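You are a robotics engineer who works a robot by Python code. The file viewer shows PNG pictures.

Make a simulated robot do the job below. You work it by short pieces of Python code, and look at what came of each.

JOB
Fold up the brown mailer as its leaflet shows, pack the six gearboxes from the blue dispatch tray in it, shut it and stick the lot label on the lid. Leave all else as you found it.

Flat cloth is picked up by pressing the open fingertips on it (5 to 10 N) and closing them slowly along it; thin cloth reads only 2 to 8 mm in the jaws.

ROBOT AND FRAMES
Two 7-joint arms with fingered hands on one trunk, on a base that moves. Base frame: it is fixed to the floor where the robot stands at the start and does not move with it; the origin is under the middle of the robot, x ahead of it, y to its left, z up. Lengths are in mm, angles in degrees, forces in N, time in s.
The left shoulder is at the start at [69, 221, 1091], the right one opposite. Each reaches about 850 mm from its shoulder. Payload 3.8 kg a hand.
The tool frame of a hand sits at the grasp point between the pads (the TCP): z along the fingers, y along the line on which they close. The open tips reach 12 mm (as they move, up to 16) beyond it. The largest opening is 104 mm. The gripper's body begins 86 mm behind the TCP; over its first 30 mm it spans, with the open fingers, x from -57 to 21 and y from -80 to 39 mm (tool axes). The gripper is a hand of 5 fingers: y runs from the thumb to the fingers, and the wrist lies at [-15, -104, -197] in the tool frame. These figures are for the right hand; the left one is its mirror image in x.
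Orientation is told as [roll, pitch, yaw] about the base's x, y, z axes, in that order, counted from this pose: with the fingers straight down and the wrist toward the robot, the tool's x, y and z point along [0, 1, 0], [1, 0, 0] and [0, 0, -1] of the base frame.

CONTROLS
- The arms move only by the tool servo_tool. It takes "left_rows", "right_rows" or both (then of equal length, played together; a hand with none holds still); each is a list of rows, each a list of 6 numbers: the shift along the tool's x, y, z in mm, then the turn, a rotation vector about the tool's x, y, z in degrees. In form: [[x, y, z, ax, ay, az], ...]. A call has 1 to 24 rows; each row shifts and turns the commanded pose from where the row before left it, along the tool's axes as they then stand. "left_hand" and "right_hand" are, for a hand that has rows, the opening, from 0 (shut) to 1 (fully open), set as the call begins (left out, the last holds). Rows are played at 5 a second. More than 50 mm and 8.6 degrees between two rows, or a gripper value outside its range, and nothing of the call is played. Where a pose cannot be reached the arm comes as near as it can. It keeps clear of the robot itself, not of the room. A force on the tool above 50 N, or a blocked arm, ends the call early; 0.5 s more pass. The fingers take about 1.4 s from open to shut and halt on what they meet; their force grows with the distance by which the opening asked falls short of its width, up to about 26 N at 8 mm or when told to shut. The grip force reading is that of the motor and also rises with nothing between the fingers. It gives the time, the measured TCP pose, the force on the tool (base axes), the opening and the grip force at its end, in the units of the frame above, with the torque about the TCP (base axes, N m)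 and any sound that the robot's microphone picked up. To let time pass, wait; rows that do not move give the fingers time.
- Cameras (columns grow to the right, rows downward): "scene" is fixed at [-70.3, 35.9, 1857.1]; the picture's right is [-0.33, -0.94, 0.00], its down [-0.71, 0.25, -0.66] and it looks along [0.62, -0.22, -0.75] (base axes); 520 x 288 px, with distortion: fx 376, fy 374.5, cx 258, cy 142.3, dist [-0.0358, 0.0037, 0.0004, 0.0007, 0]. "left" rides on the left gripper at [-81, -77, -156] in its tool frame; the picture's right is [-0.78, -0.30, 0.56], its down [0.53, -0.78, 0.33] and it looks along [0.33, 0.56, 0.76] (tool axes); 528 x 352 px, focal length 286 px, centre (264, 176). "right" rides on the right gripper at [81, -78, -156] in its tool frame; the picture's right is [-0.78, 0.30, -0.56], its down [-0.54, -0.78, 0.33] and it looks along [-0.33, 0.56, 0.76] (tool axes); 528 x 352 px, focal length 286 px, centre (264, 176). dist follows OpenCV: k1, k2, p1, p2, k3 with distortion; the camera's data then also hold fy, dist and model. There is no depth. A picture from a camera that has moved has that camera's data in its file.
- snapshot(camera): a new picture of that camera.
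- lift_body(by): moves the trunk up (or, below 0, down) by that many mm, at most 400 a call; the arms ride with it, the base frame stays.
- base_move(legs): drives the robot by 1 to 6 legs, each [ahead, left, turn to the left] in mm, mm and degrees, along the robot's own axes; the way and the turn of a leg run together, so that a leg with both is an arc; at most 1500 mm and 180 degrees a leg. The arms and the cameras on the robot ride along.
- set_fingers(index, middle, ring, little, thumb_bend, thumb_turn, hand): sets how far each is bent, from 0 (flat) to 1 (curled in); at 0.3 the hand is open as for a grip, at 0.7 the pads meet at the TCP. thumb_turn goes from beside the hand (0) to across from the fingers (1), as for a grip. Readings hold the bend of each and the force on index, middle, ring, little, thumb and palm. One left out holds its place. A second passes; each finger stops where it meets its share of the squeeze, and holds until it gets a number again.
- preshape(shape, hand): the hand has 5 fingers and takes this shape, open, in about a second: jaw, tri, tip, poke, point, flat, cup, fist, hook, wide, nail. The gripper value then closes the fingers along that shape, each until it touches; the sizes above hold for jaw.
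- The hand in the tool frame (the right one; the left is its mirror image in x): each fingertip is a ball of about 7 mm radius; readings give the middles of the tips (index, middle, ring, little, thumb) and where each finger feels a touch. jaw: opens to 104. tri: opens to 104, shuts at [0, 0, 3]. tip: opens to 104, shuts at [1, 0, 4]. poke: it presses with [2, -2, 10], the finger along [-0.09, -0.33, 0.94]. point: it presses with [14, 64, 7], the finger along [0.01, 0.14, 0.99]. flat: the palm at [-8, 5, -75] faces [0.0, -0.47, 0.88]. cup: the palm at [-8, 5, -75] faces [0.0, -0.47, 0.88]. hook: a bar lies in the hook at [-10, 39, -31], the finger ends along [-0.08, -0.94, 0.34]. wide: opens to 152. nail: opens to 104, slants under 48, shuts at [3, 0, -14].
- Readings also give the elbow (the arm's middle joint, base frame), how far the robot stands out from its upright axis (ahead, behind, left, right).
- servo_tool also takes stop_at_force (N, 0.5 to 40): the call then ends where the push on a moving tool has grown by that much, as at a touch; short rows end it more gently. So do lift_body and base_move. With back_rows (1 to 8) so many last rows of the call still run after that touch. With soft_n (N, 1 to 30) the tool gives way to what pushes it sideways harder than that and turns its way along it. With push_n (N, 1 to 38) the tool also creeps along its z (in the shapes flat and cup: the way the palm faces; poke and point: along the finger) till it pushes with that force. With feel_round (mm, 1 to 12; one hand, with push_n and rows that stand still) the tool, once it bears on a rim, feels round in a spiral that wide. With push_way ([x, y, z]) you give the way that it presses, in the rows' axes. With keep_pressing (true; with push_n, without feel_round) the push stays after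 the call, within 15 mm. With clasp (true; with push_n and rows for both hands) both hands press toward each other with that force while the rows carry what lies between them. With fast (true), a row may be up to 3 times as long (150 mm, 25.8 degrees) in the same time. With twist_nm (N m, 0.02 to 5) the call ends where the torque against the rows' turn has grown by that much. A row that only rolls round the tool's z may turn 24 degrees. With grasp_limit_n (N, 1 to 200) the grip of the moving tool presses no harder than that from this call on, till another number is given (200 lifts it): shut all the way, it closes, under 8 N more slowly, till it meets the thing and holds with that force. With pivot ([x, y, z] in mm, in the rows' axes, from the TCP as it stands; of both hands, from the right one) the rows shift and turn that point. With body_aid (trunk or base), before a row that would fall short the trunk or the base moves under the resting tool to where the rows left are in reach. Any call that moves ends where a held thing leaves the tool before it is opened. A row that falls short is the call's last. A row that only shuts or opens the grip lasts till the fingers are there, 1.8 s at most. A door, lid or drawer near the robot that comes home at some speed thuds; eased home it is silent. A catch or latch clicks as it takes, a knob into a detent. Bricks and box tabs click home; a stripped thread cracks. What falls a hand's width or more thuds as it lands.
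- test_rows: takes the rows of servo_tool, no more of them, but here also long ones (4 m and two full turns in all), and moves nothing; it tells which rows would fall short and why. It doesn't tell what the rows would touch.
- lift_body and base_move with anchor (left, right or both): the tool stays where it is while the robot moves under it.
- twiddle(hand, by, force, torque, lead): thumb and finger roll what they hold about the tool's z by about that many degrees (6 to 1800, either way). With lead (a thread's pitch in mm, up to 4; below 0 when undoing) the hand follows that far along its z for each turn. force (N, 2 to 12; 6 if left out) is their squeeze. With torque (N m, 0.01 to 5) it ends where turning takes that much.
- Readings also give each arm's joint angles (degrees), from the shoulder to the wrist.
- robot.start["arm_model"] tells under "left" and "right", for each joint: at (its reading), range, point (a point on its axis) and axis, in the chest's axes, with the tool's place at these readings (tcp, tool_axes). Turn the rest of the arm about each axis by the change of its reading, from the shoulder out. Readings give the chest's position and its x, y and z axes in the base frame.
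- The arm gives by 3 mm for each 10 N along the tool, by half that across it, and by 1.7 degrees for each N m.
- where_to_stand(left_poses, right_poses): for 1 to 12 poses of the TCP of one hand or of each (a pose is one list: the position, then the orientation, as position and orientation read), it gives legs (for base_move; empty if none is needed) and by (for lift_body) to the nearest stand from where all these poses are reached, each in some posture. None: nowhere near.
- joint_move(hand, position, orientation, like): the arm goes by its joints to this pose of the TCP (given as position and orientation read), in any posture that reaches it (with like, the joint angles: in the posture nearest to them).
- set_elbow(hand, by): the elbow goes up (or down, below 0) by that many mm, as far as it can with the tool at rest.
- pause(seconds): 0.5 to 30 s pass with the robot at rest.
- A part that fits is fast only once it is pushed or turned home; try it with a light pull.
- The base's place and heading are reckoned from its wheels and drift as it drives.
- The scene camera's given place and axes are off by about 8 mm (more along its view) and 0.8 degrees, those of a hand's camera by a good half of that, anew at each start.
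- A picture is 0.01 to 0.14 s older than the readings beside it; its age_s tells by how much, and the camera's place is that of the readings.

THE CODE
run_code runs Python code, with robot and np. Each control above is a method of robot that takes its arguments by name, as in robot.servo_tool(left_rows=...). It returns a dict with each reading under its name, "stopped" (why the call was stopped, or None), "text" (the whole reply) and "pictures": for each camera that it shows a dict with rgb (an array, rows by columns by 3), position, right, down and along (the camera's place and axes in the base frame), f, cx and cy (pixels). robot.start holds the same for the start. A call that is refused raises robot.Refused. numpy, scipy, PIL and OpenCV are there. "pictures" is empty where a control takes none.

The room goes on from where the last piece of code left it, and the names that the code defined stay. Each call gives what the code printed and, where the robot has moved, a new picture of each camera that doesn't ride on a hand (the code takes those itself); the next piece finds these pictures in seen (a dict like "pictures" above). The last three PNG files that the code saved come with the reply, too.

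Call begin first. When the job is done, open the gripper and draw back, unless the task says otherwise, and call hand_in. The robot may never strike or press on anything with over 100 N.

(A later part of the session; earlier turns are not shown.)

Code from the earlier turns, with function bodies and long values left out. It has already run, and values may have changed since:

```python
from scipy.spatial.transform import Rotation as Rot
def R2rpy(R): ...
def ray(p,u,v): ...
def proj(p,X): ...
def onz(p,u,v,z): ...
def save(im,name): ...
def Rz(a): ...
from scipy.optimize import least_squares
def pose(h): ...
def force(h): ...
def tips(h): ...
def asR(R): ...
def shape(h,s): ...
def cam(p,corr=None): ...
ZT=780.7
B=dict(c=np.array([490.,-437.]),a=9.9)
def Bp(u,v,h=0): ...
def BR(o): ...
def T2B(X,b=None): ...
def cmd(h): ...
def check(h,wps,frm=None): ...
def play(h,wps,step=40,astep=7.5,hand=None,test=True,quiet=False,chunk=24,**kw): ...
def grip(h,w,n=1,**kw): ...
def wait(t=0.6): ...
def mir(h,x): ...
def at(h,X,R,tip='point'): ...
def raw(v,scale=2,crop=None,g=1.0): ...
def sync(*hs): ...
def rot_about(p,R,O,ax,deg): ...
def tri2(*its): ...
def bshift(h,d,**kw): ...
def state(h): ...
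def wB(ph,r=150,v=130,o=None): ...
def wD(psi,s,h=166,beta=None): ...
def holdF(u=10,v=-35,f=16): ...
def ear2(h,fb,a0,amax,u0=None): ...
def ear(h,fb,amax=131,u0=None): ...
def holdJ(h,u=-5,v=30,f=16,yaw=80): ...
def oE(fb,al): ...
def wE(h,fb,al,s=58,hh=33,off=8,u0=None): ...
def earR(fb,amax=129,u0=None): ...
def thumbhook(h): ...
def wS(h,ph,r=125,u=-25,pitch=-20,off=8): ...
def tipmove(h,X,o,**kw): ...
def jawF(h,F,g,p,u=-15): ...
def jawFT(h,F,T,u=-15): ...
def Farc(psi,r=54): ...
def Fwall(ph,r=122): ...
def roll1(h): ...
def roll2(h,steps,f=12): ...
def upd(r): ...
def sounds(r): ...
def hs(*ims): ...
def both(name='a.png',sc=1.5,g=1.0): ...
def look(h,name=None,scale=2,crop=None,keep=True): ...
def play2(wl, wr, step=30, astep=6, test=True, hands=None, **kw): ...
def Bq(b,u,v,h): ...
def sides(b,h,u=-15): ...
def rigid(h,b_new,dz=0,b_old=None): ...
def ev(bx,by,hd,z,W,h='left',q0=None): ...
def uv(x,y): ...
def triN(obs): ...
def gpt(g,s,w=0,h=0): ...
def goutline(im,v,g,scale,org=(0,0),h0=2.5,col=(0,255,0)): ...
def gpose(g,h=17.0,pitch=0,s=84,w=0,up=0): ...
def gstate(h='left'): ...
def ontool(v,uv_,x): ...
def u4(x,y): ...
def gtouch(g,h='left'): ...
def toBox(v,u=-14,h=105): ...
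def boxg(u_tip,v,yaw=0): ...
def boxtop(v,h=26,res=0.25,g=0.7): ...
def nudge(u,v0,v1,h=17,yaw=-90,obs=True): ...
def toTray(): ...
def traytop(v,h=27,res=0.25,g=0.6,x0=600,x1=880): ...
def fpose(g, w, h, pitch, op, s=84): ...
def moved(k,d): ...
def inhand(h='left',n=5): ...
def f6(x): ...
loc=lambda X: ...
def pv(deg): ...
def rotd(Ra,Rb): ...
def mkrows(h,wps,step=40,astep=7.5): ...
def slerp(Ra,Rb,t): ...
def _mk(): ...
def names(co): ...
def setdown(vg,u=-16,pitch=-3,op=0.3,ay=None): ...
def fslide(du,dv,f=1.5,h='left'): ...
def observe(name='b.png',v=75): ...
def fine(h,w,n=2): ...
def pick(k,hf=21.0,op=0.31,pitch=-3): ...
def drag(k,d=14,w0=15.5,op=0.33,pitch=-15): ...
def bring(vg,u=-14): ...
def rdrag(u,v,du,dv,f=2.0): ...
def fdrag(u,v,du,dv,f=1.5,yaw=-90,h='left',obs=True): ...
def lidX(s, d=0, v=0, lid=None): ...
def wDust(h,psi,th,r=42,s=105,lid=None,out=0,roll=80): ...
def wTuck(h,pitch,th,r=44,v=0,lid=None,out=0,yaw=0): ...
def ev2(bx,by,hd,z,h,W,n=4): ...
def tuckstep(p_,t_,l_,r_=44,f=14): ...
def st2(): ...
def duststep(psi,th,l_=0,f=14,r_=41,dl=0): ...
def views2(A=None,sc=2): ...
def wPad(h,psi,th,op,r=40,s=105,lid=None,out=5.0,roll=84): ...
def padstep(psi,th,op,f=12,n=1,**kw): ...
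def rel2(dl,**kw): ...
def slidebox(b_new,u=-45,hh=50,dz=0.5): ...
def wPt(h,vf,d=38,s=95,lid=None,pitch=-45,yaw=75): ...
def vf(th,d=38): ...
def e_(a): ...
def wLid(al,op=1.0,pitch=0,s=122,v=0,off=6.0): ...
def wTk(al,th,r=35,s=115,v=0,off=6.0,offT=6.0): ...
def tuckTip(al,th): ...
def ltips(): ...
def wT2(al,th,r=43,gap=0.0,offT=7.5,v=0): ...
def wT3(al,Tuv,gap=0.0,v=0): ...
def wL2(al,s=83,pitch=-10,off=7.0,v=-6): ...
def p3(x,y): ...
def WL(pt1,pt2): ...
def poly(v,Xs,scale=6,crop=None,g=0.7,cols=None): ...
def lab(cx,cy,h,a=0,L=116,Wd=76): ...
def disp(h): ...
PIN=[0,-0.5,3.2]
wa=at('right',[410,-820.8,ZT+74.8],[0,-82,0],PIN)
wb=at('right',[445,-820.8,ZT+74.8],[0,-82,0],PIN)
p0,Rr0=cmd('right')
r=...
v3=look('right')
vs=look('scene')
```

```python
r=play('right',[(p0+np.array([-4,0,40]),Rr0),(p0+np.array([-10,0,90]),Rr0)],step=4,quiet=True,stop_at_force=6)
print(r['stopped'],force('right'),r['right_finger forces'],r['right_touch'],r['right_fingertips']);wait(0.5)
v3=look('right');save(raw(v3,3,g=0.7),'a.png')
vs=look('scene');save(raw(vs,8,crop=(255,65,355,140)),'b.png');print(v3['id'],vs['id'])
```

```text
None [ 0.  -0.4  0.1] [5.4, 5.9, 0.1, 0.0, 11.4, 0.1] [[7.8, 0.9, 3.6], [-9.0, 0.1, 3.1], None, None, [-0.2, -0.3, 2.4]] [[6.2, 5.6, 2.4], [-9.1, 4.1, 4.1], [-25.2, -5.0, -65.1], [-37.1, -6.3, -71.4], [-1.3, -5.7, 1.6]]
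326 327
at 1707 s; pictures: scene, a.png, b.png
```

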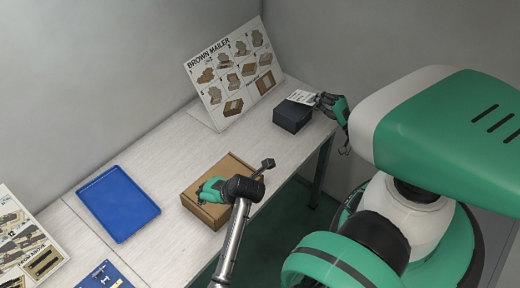

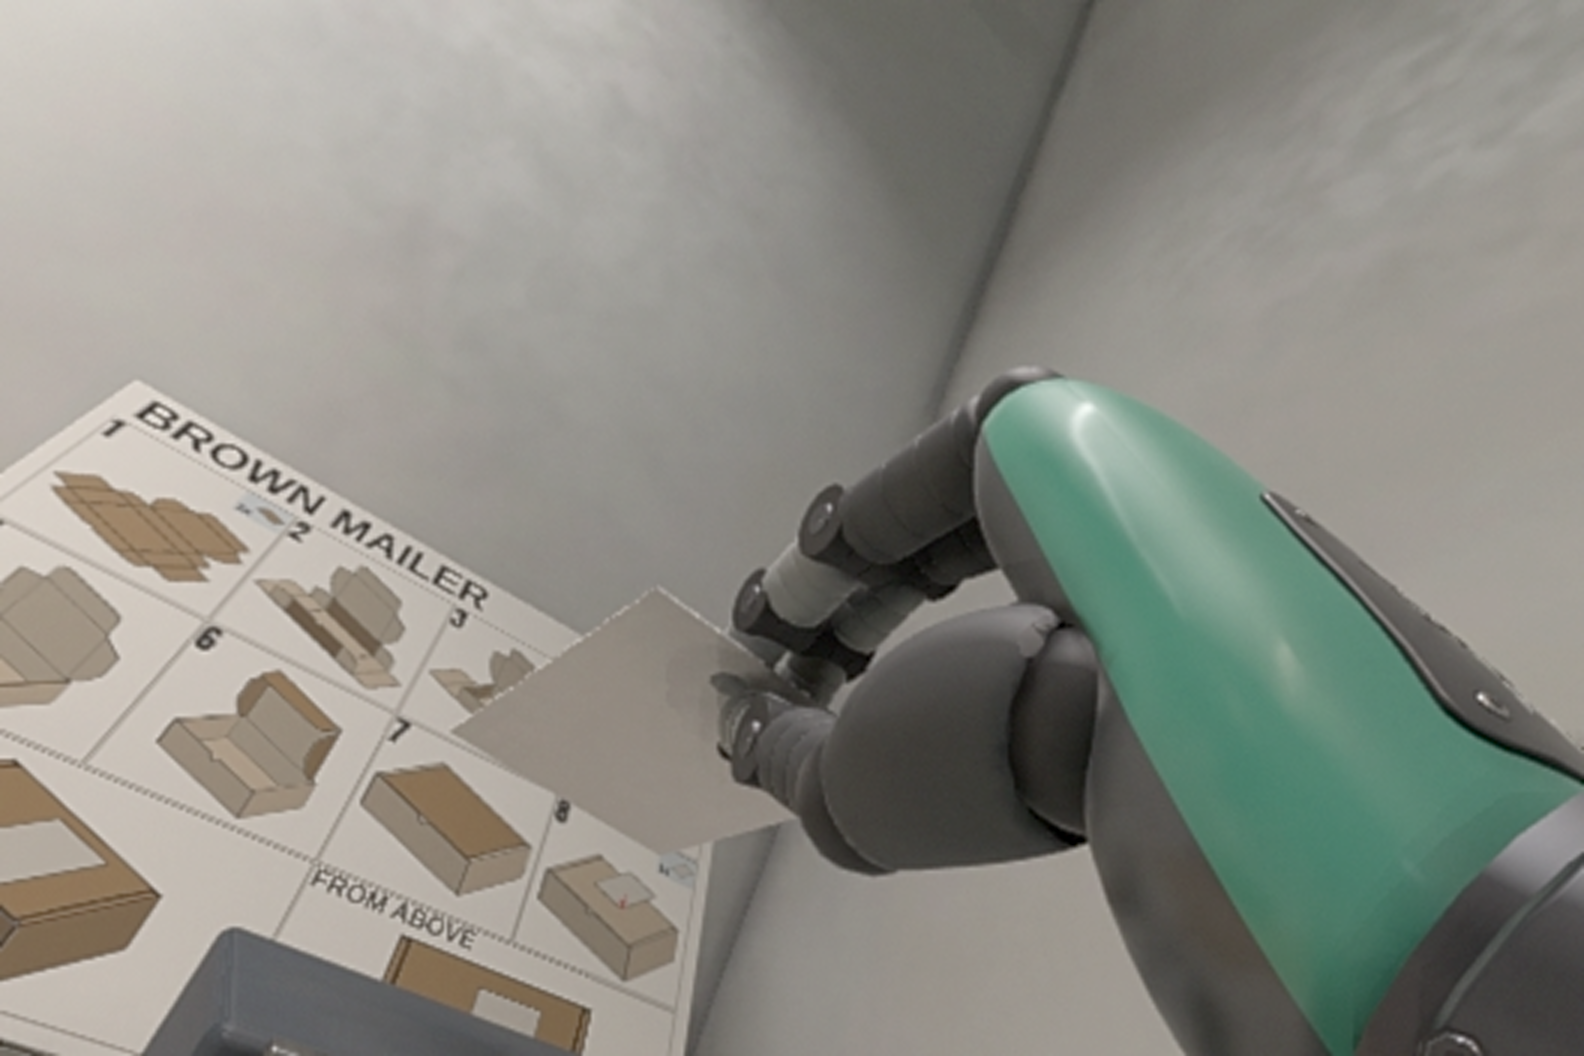

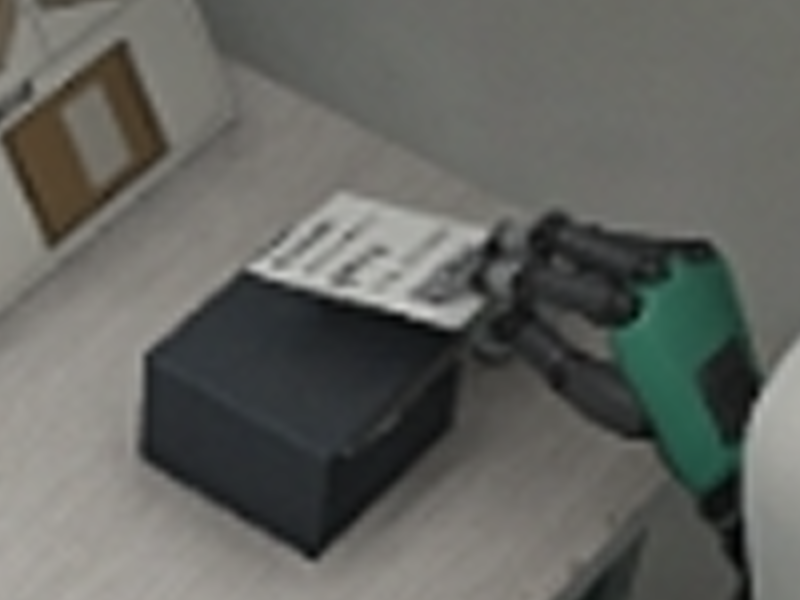

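```python
LCORN={'farL':[58,38,0],'farR':[58,-38,0],'nearR':[-58,-38,0],'nearL':[-58,38,0]}
def fitlab(obs,x0,pin=None,wpin=0.3):
    def f(x):
        R=Rot.from_euler('xyz',x[3:],degrees=True).as_matrix();o=[]
        for v,k,q in obs:o+=list(proj(cam(v),np.array([x[:3]+R@np.array(LCORN[k])]))[0]-np.array(q))
        if pin is not None:o.append(wpin*((pin-x[:3])@R[:,2]))
        return o
    s=least_squares(f,x0);return s.x,np.round(s.fun,1)
def p8(x,y,c=(255,65),s=8):return (c[0]+(x+.5)/s-.5,c[1]+(y+.5)/s-.5)
obs=[(v3,'nearL',p3(658,587)),(v3,'farL',p3(452,731)),(v3,'farR',p3(657,855))]
obsS=[(vs,'farL',p8(244,270)),(vs,'farR',p8(340,190)),(vs,'nearL',p8(458,330))]
pinw=v3['tcp']+v3['R']@np.array([0,-0.3,3])
for o in (obs,obs+obsS):
    x,e=fitlab(o,np.array([480,-820,ZT+150,0,20,0.]),pin=pinw,wpin=1)
    R=Rot.from_euler('xyz',x[3:],degrees=True).as_matrix()
    print((x-[0,0,ZT,0,0,0]).round(1),e,'pinch in label',(R.T@(pinw-x[:3])).round(1))
print(np.round(R2rpy(v3['R']),1))
```

```text
[ 479.5 -820.9  152.2    4.7   14.1    2. ] [-0.   0.2 -0.5 -0.5  0.6  0.4 -0.3] pinch in label [-45.6   2.5  -0.3]
[ 478.5 -820.8  152.2    4.4   14.1    2. ] [ 0.2  0.1 -0.6 -0.4  0.9  0.3 -0.5 -0.1 -0.8  0.5 -0.6  0.1 -0. ] pinch in label [-44.7   2.3  -0. ]
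[  0.9 -82.2  -1.2]
at 1707 s; pictures: none, as the robot has not moved
```

```python
Rl=Rot.from_euler('xyz',x[3:],degrees=True).as_matrix()
LT=(v3['R'].T@(x[:3]-v3['tcp']),v3['R'].T@Rl)   # label in the right tool frame
print(LT[0].round(1))
sync('left')
wo=at('left',Bp(50,40,150),BR([0,0,-80]),'point')
wp=at('left',Bp(45,-19,76),BR([0,0,-80]),'point')
W=[(Bp(-30,110,200),BR([0,0,-40])),wo]
print(check('left',W+[wp]))
r=play('left',W,step=25);r=shape('left','point');sync('left')
vl,vr,vs=views2();save(raw(vl,3,g=0.7),'c.png');print(vl['id'])
```

```text
[-0.6 -5.3 47.4]
(True, 'every row is in reach\nleft fingertips at the last pose, as now bent (base frame): [[658.0, -48.0, 853.0], [672.0, -38.0, 853.0], [684.0, -26.0, 857.0], [694.0, -16.0, 869.0], [598.0, 33.0, 856.0]]')
t=1711.0 stop=None
 left: p=[ 539.4 -285.9  931.5] o=[  0.1  -0.1 -80. ] F=[ 0.1 -0.3 -0.1] w=85.9 g=0.1 ff=[0.0, 0.0, 0.0, 0.0, 0.0, 0.0] q=[ 57  19 -49  57  80 -73 -61]
328
at 1713 s; pictures: scene, a.png, b.png, c.png
```

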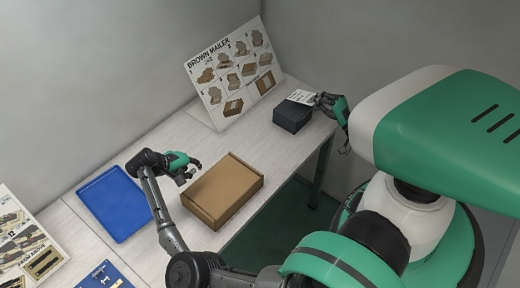

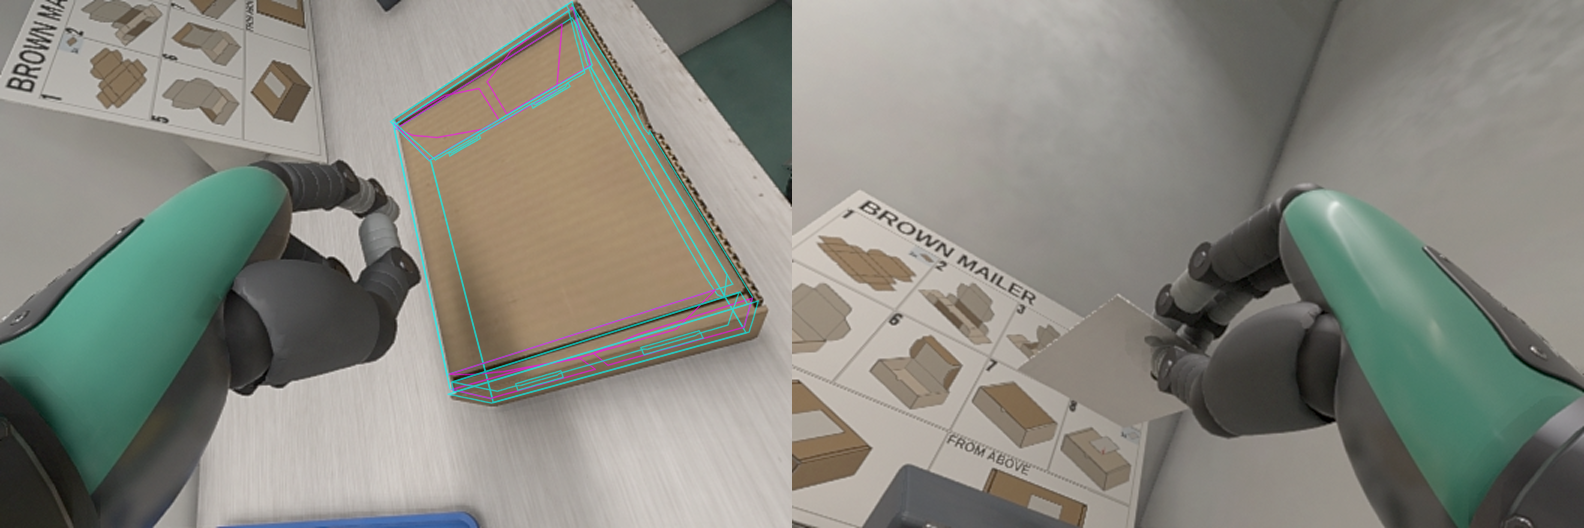

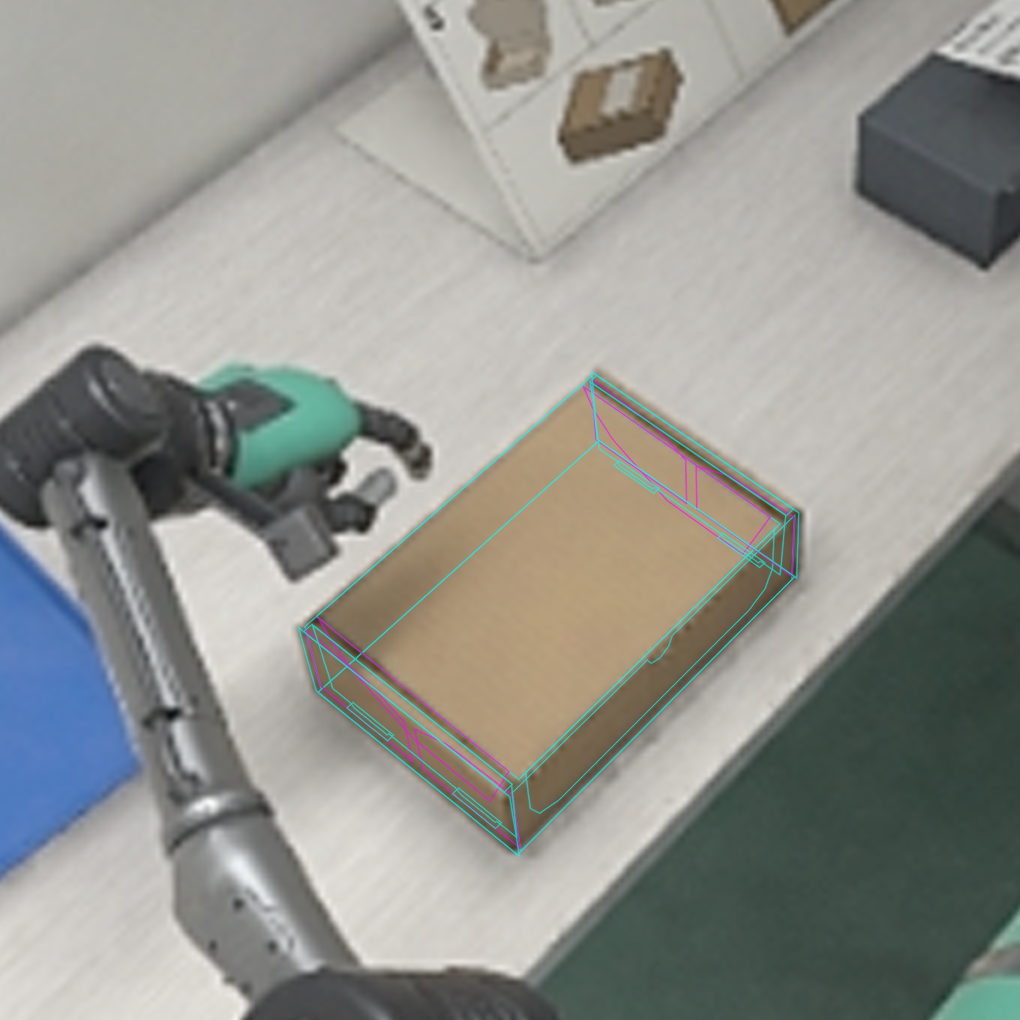

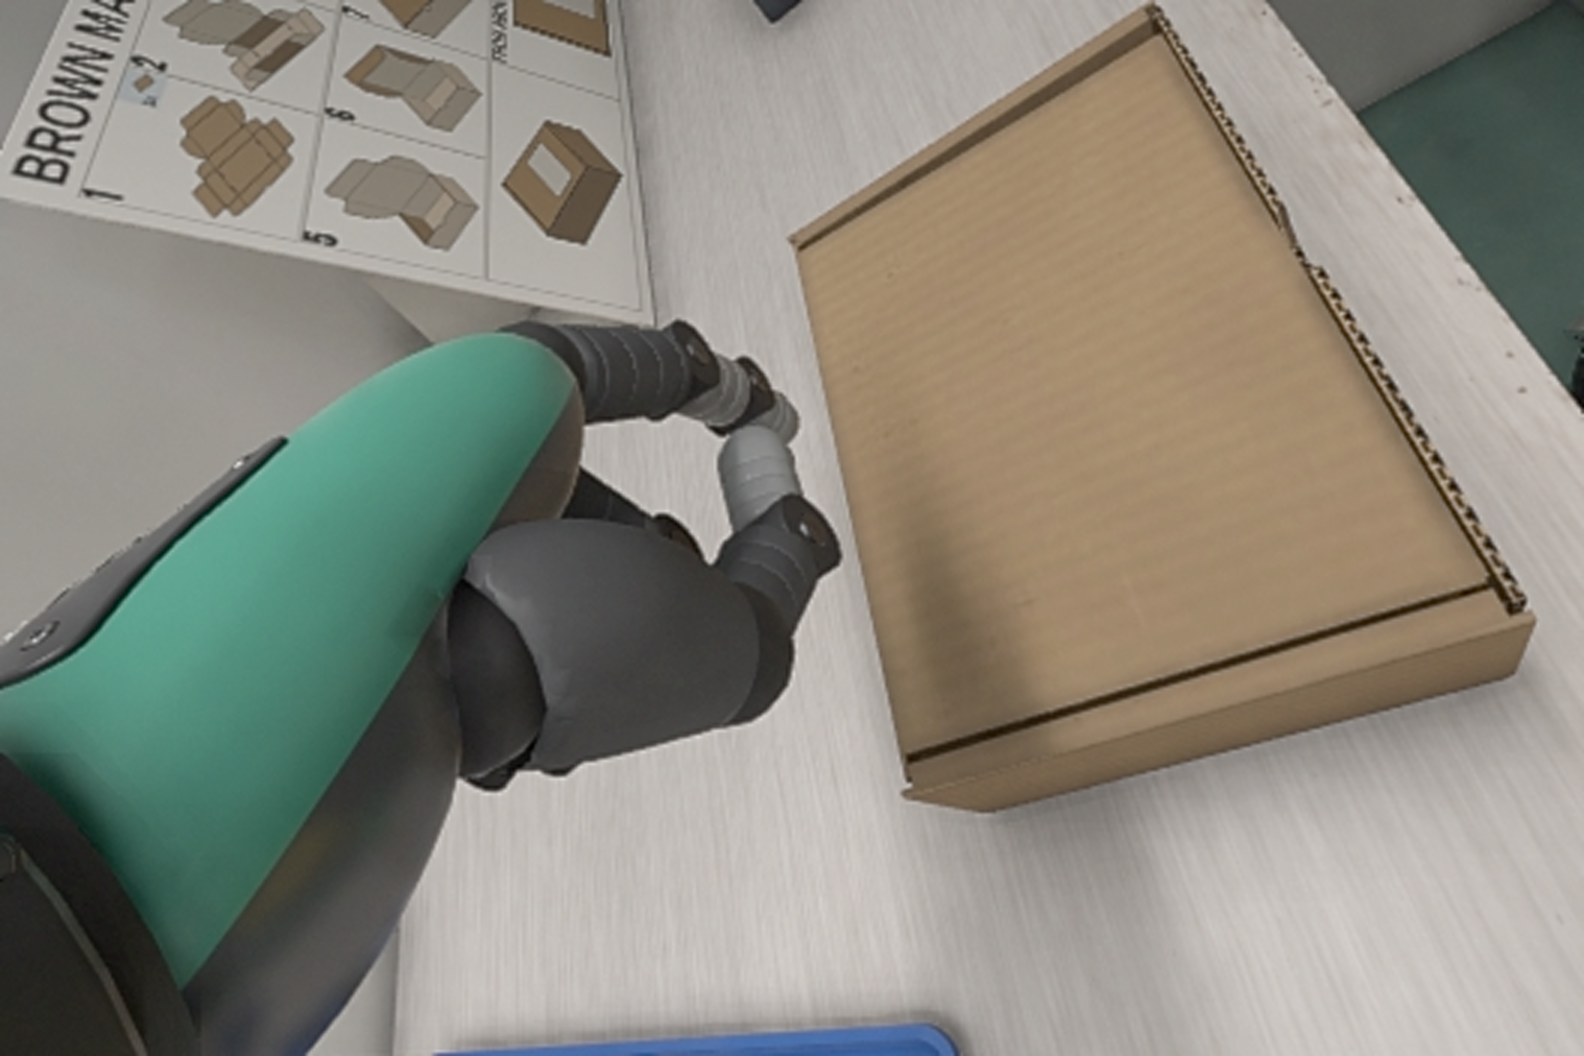

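```python
for hh in (66,68.5):
    C=np.array([T2B(onz(cam(vl),*p3(*q),ZT+hh)) for q in [(789,238),(1153,4),(1536,615),(901,794)]]);print(hh,C[:,:2].round(1).tolist(),C.mean(0).round(1))
print([T2B(onz(cam(vl),*p3(*q),ZT)).round(1).tolist() for q in [(990,812),(1513,675)]])
def wLab(tilt,gap,du=0,dv=0,yaw=0,roll=0):
    Rd=Rz(B['a']+yaw)@Rot.from_euler('xy',[roll,tilt],degrees=True).as_matrix()
    c=Bp(58+du,-19+dv,66.5+gap)-Rd@np.array([58,0,0.])
    Rh=Rd@LT[1].T;return (c-Rh@LT[0],Rh)
w=wLab(22,40);print(T2B(w[0]).round(0),np.round(R2rpy(w[1]),1))
W=[(np.array([425,-700,ZT+175]),asR([0,-78,0])),(w[0]+np.array([0,-80,25]),w[1]),w]
print(check('right',W+[wLab(22,0)]))
```

```text
66 [[73.5, -114.5], [-80.1, -111.4], [-79.7, 118.9], [76.6, 117.2]] [-2.4  2.5 66. ]
68.5 [[72.3, -111.5], [-79.7, -108.4], [-79.3, 119.4], [75.4, 117.7]] [-2.8  4.3 68.5]
[[76.2, 117.6, 0.0], [-79.7, 118.8, 0.0]]
[-40. -17. 146.] [-15.5 -73.8  14.3]
(True, 'every row is in reach\nright fingertips at the last pose, as now bent (base frame): [[589.0, -101.0, 888.0], [599.0, -116.0, 889.0], [547.0, -165.0, 900.0], [549.0, -178.0, 902.0], [591.0, -112.0, 879.0]]')
at 1713 s; pictures: scene
```

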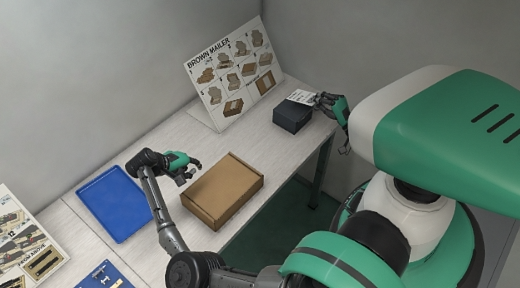

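```python
B['c']=B['c']+np.array([-2.3,2.0]);B['a']=-0.4
w=wLab(22,35)
W=[(np.array([425,-700,ZT+175]),asR([0,-78,0])),(w[0]+np.array([0,-90,25]),w[1]),w]
r=play('right',W,step=12,astep=3,stop_at_force=5);fine('right',w)
print(r['right_finger forces'])
def labW():
    p,R=pose('right');return p+R@LT[0],R@LT[1]
def labP(c,R):return np.array([c+R@np.array(q) for q in LCORN.values()])
vl=look('left');vr=look('right');vs=look('scene');print(vl['id'],vr['id'],vs['id'])
TG=np.array([Bp(58,19,66.3),Bp(58,-57,66.3),Bp(-58,-57,64.5),Bp(-58,19,64.5)])
BT=np.array([Bp(76.5,116,66),Bp(76.5,-116,66),Bp(-78,-116,66),Bp(-78,116,66)])
save(poly(vl,[labP(*labW()),TG,BT],scale=3),'a.png');save(poly(vr,[labP(*labW()),TG,BT],scale=3),'b.png')
```

```text
t=1731.0 stop=None
 right: p=[ 442.  -402.5  919.9] o=[-15.5 -73.4  14. ] F=[ 0.5  0.3 -0.5] w=0.0 g=14.0 ff=[5.1, 6.7, 0.0, 0.0, 11.7, 0.0] q=[ -7   3 -33  85  41  48 -50]
[5.1, 6.7, 0.0, 0.0, 11.7, 0.0]
331 332 333
at 1733 s; pictures: scene, a.png, b.png
```

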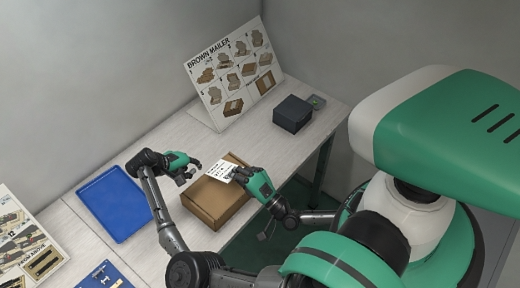

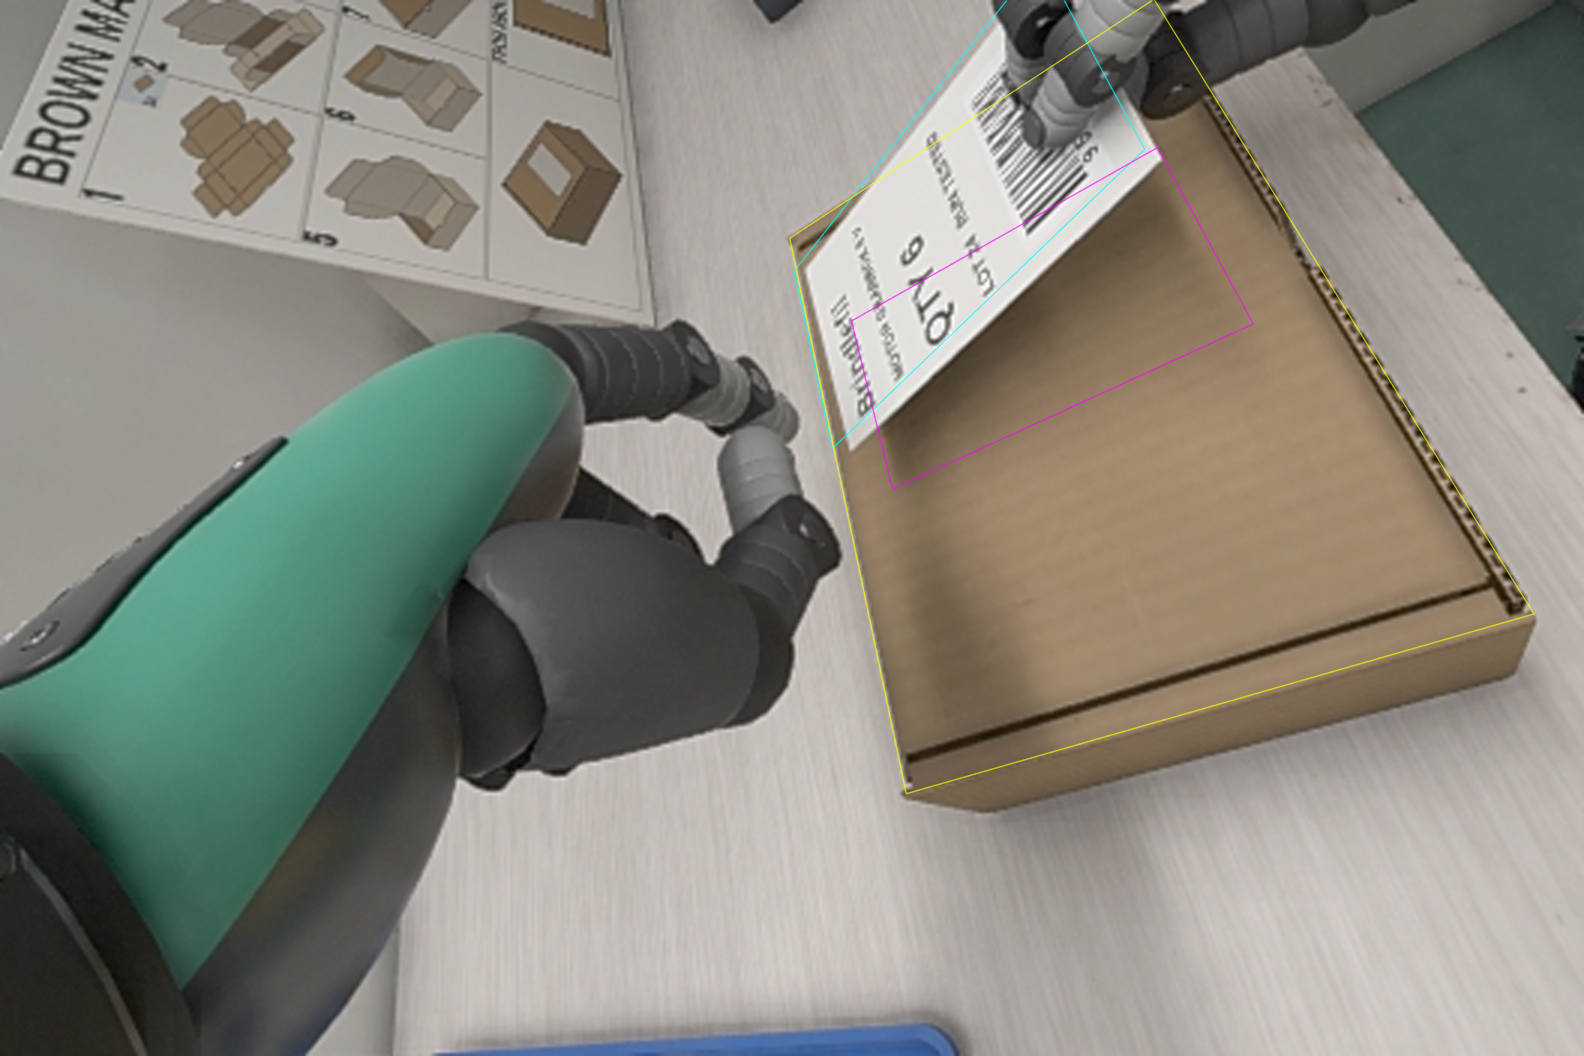

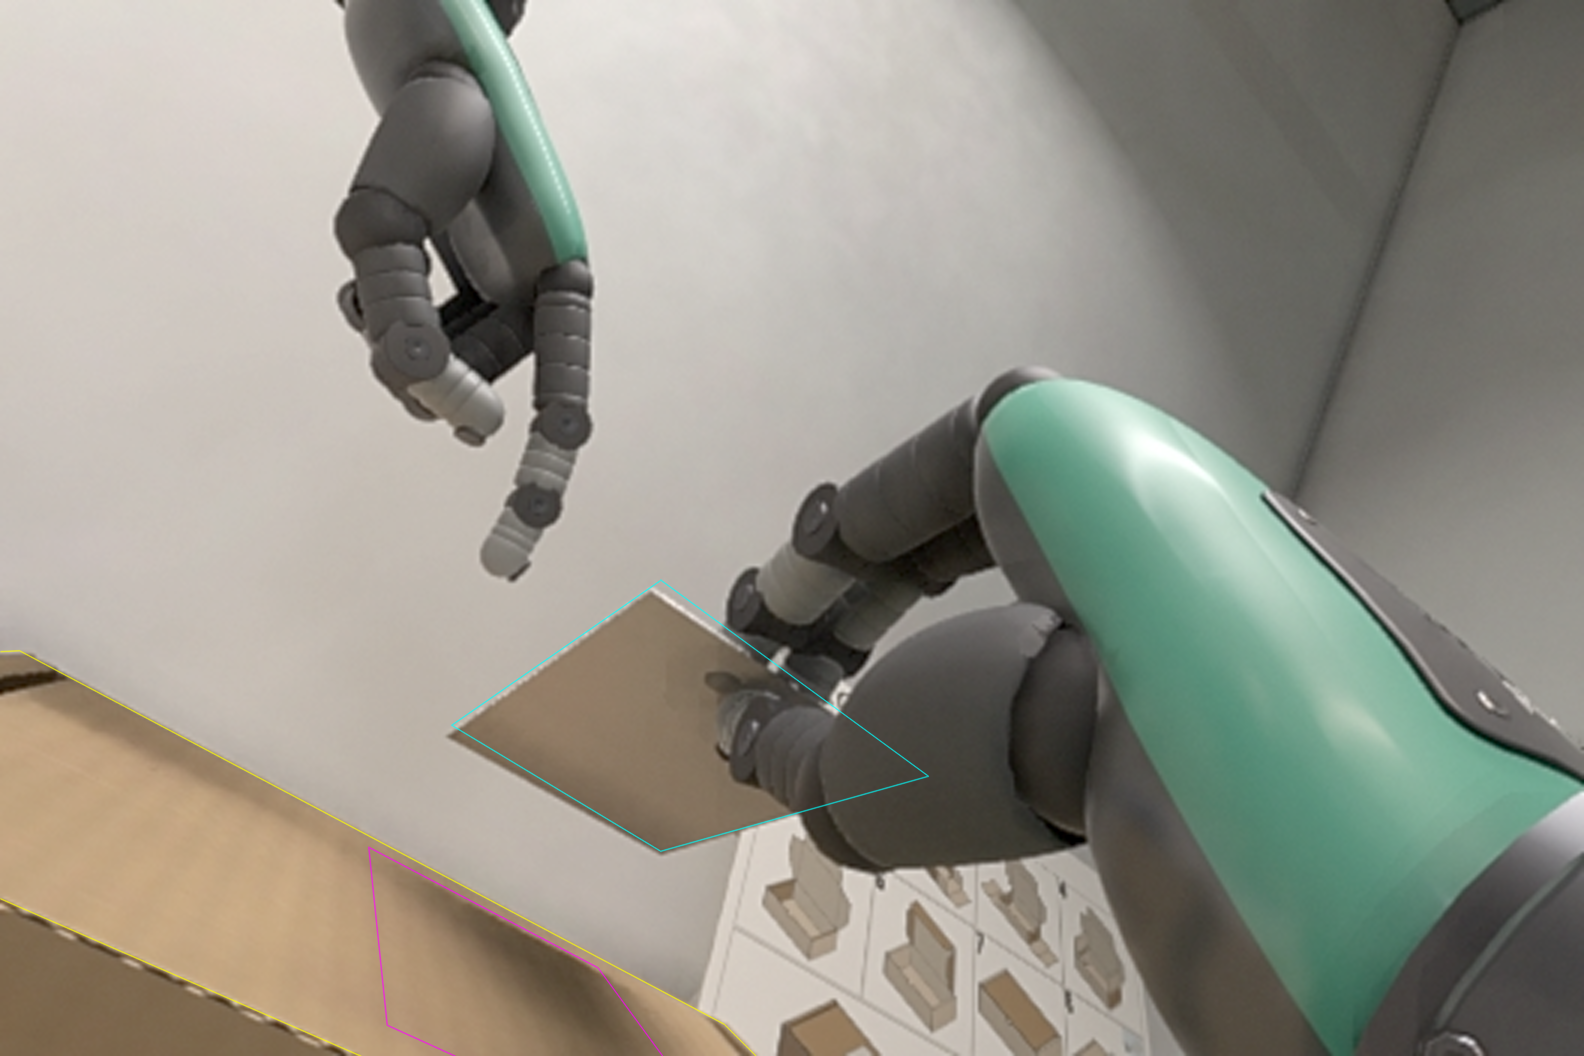

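```python
obs=[(vl,'farL',p3(851,451)),(vl,'farR',p3(805,265)),(vl,'nearL',p3(1163,158)),(vr,'nearL',p3(654,587)),(vr,'farL',p3(447,735)),(vr,'farR',p3(661,854))]
c,R=labW()
x,e=fitlab(obs,np.r_[c,Rot.from_matrix(R).as_euler('xyz',degrees=True)])
Rl=Rot.from_euler('xyz',x[3:],degrees=True).as_matrix()
print(T2B(x[:3]).round(1),x[3:].round(1),e);print(T2B(labP(x[:3],Rl)).round(1))
ph,Rh=vr['tcp'],vr['R']
LT=(Rh.T@(x[:3]-ph),Rh.T@Rl);print(LT[0].round(1))
w=wLab(22,9)
r=play('right',[w],step=3,astep=2,stop_at_force=2);fine('right',w)
print(T2B(labP(*labW())).round(1))
vl=look('left');vr=look('right');print(vl['id'],vr['id'])
save(poly(vl,[labP(*labW()),TG,BT],scale=3),'a.png');save(poly(vr,[labP(*labW()),TG,BT],scale=3),'b.png')
```

```text
[  2.4 -17.9 123. ] [-2.  22.5 -0.8] [-1.3 -0.8 -0.6  0.7  0.5 -1.3 -0.9 -0.2 -0.9  0.7  0.3  0.4]
[[ 55.8  19.7  99.6]
 [ 56.2 -56.2 102. ]
 [-50.9 -55.5 146.4]
 [-51.4  20.5 144. ]]
[ 0.4 -7.9 44.9]
t=1735.5 stop=None
 right: p=[ 449.  -404.1  898.7] o=[ -8.4 -74.6   7.2] F=[-0.3 -0.1  0.2] w=0.0 g=13.7 ff=[5.8, 6.9, 0.0, 0.0, 12.6, 0.1] q=[ -4   3 -34  77  40  53 -45]
[[ 57.7  19.2  75.9]
 [ 57.9 -56.8  76. ]
 [-49.6 -57.  119.5]
 [-49.8  19.  119.4]]
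334 335
at 1737 s; pictures: scene, a.png, b.png
```

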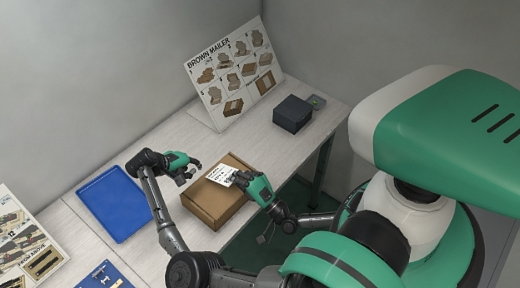

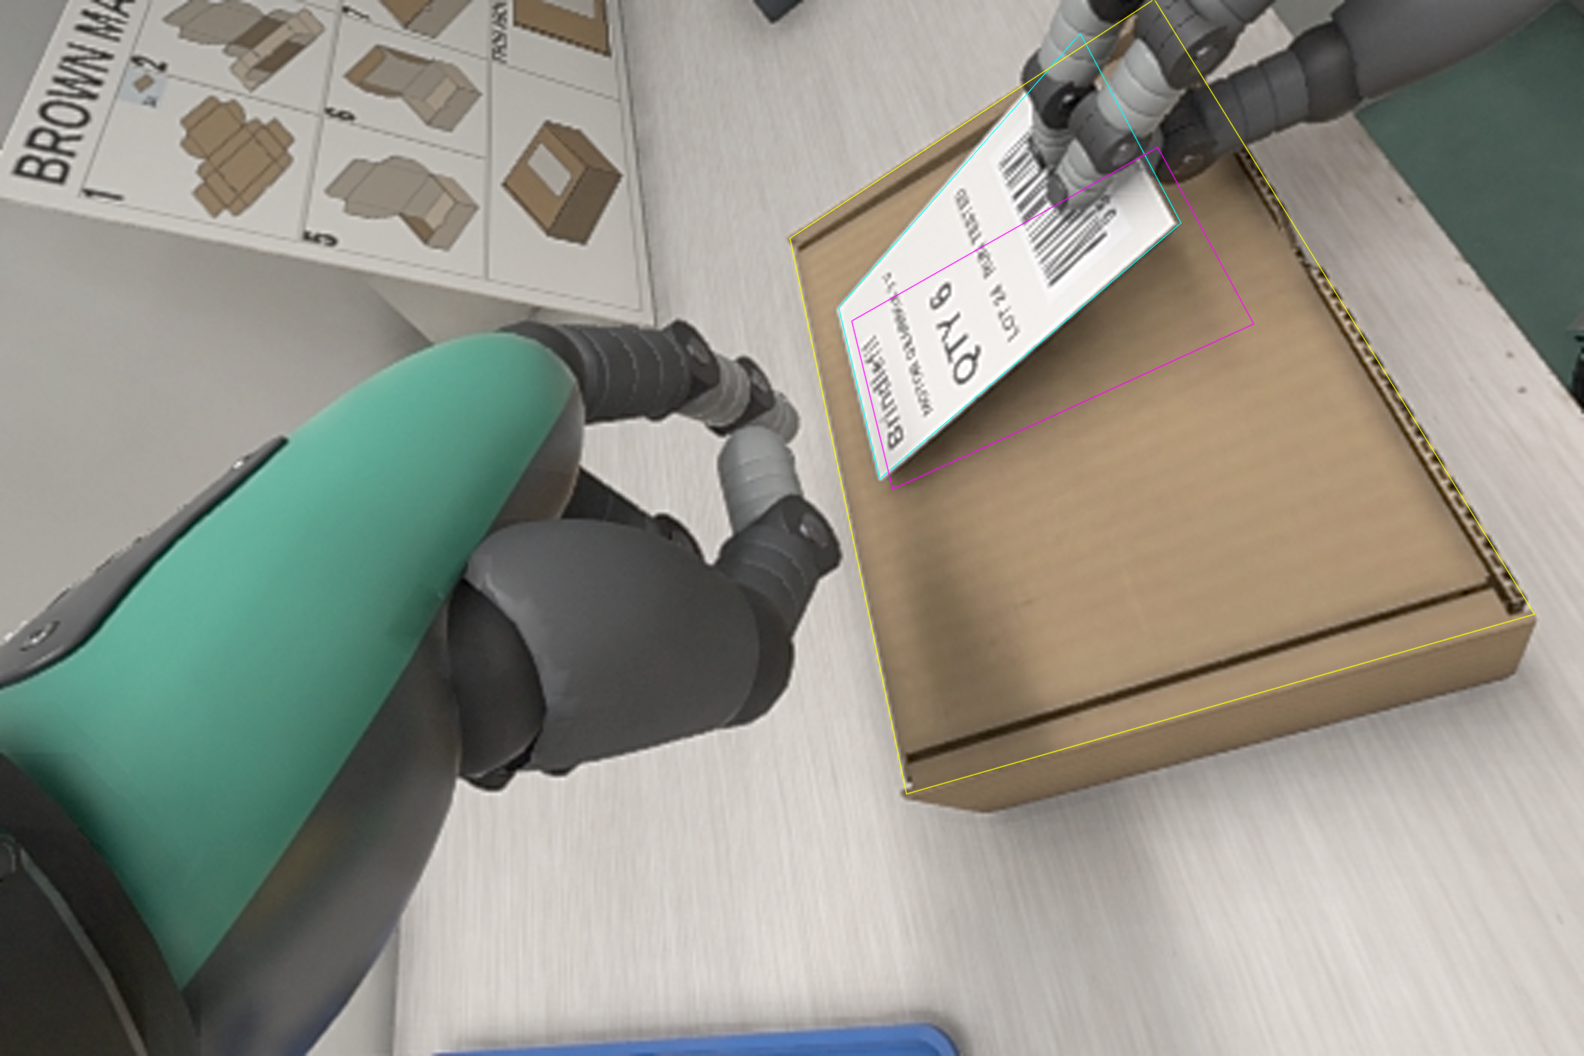

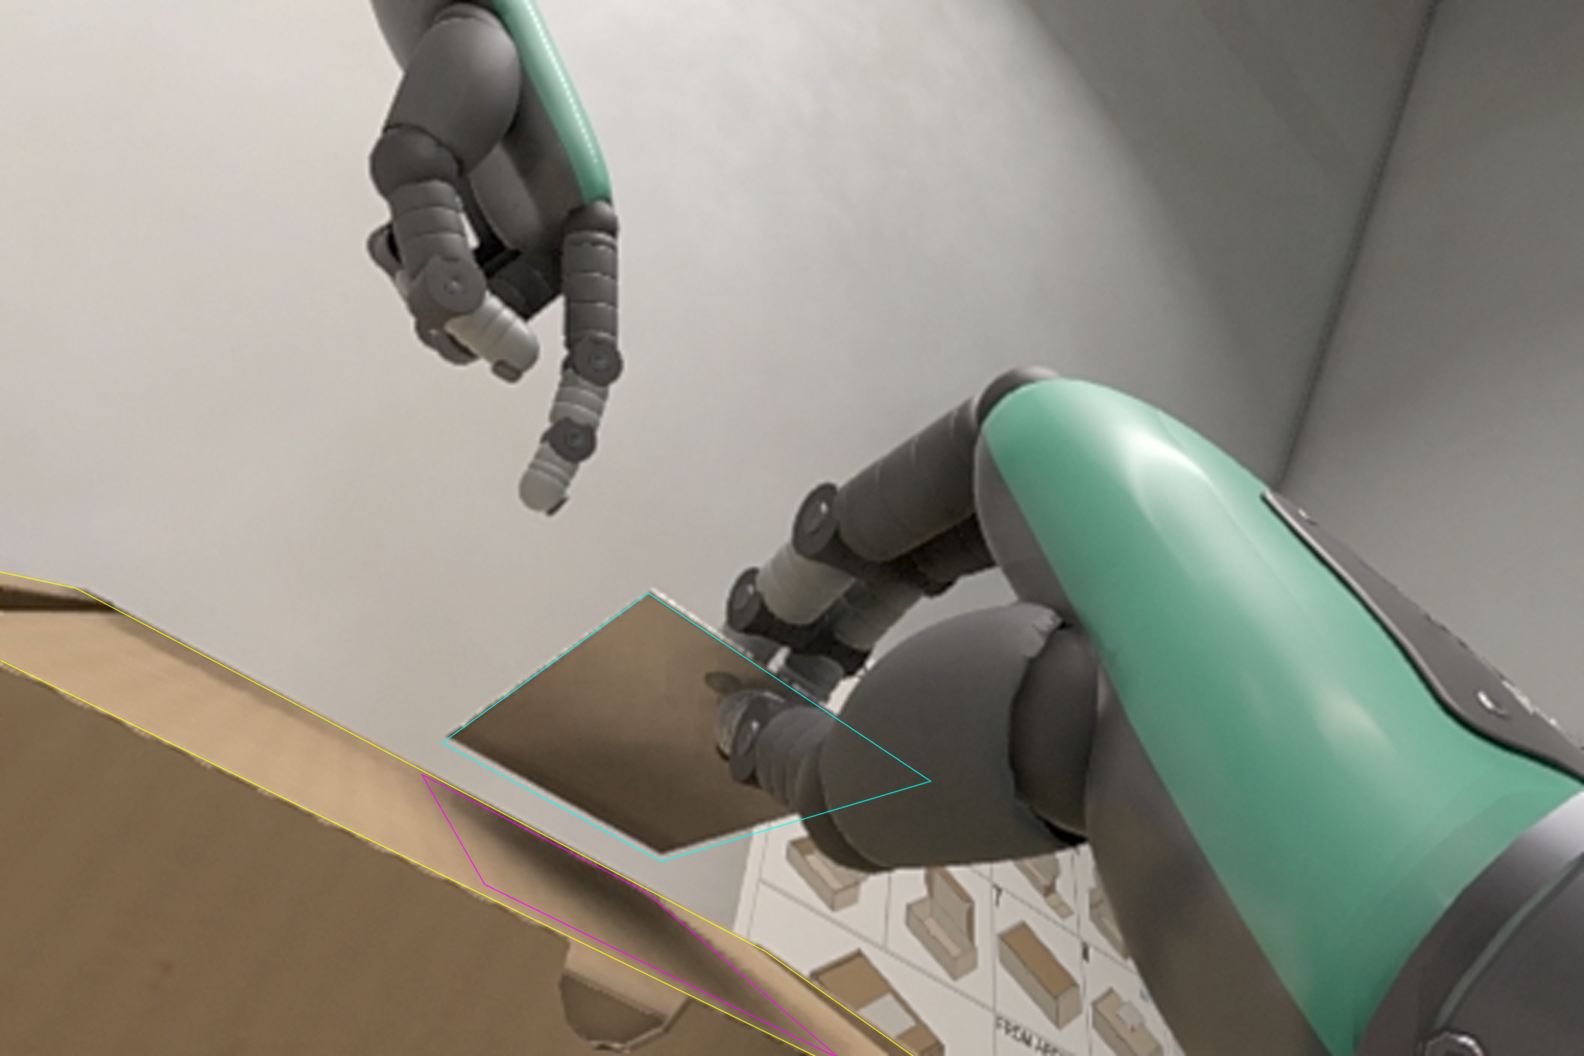

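```python
def onv(v,q,vv):
    o,d=ray(cam(v),*q);ob=T2B(o);db=T2B(o+d)-ob;return ob+db*(vv-ob[1])/db[1]
for nm,q in [('IP',(1192,157)),('MCP',(1330,72)),('thenar',(1440,25))]:
    print(nm,onv(vl,p3(*q),-12).round(0),onv(vl,p3(*q),-19).round(0))
for nm,ql,qr in [('IP',(1192,157),(748,733))]:
    X,e=triN([(vl,p3(*ql)),(vr,p3(*qr))]);print(nm,T2B(X).round(0),round(e,1),(vr['R'].T@(X-vr['tcp'])).round(0))
for nm,q in [('ip',(745,786)),('mcp',(850,866)),('then',(1000,860))]:
    o,d=ray(cam(vr),*p3(*q));ot=vr['R'].T@(o-vr['tcp']);dt=vr['R'].T@d
    Xt=ot+dt*(0-ot[0])/dt[0];print(nm,Xt.round(0),[T2B(wLab(t,0)[0]+wLab(t,0)[1]@Xt).round(0).tolist() for t in (22,18,15)])
```

```text
IP [-60. -12. 103.] [-61. -19.  95.]
MCP [-94. -12. 105.] [-96. -19.  97.]
thenar [-117.  -12.  100.] [-121.  -19.   92.]
IP [-60.  -9. 106.] 0.3 [ 10. -16. -19.]
ip [  0. -21.  -5.] [[-47.0, -19.0, 89.0], [-49.0, -19.0, 82.0], [-49.0, -19.0, 76.0]]
mcp [  0. -38. -46.] [[-91.0, -18.0, 83.0], [-92.0, -18.0, 73.0], [-92.0, -18.0, 65.0]]
then [  0. -38. -76.] [[-121.0, -18.0, 91.0], [-122.0, -18.0, 78.0], [-122.0, -18.0, 69.0]]
at 1737 s; pictures: none, as the robot has not moved
```

```python
w=wLab(18,5,du=0.5)
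r=play('right',[w],step=2,astep=1,stop_at_force=2);fine('right',w)
w=wLab(18,-1.5,du=0.5)
r=play('right',[w],step=1,astep=1,stop_at_force=2);sync('right')
print(T2B(labP(*labW())).round(1),sounds(r))
wp=at('left',Bp(49,-19,95),BR([0,0,-80]),'point')
r=play('left',[at('left',Bp(50,-10,125),BR([0,0,-80]),'point'),wp],step=8,stop_at_force=2);fine('left',wp);state('left')
vl=look('left');vr=look('right');print(vl['id'],vr['id'])
save(poly(vl,[labP(*labW()),TG,BT],scale=3),'a.png');save(poly(vr,[labP(*labW()),TG,BT],scale=3),'b.png')
```

```text
t=1738.5 stop=None
 right: p=[ 442.8 -403.2  886.9] o=[ -9.1 -78.4   7.5] F=[ 0.4  0.6 -0.7] w=0.0 g=14.0 ff=[5.8, 6.8, 0.1, 0.0, 12.6, 0.0] q=[ -1   2 -35  69  38  61 -40]
t=1742.5 stop=None
 right: p=[ 444.7 -406.3  879.6] o=[ -9.8 -79.2   7.9] F=[-0.  -0.4 -0.2] w=0.0 g=13.9 ff=[5.8, 6.7, 0.0, 0.1, 12.5, 0.0] q=[  0   2 -35  66  37  63 -39]
[[ 58.6  16.2  65.2]
 [ 58.2 -59.8  64.9]
 [-52.4 -59.3  99.8]
 [-52.   16.7 100.1]] []
t=1746.8 stop=None
 left: p=[ 535.8 -341.8  874.5] o=[ -0.1  -0.2 -80.5] F=[-0.5 -0.9  0.7] w=96.1 g=0.0 ff=[0.1, 0.1, 0.0, 0.0, 0.0, 0.0] q=[ 56  10 -50  45  77 -66 -65]
  F [0.8 0.3 0.3] ff [0.1, 0.0, 0.0, 0.0, 0.1, 0.1] touch [] tips [[50.0, -18.0, 95.0], [61.0, 54.0, 154.0], [40.0, 13.0, 123.0]]
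336 337
at 1749 s; pictures: scene, a.png, b.png
```

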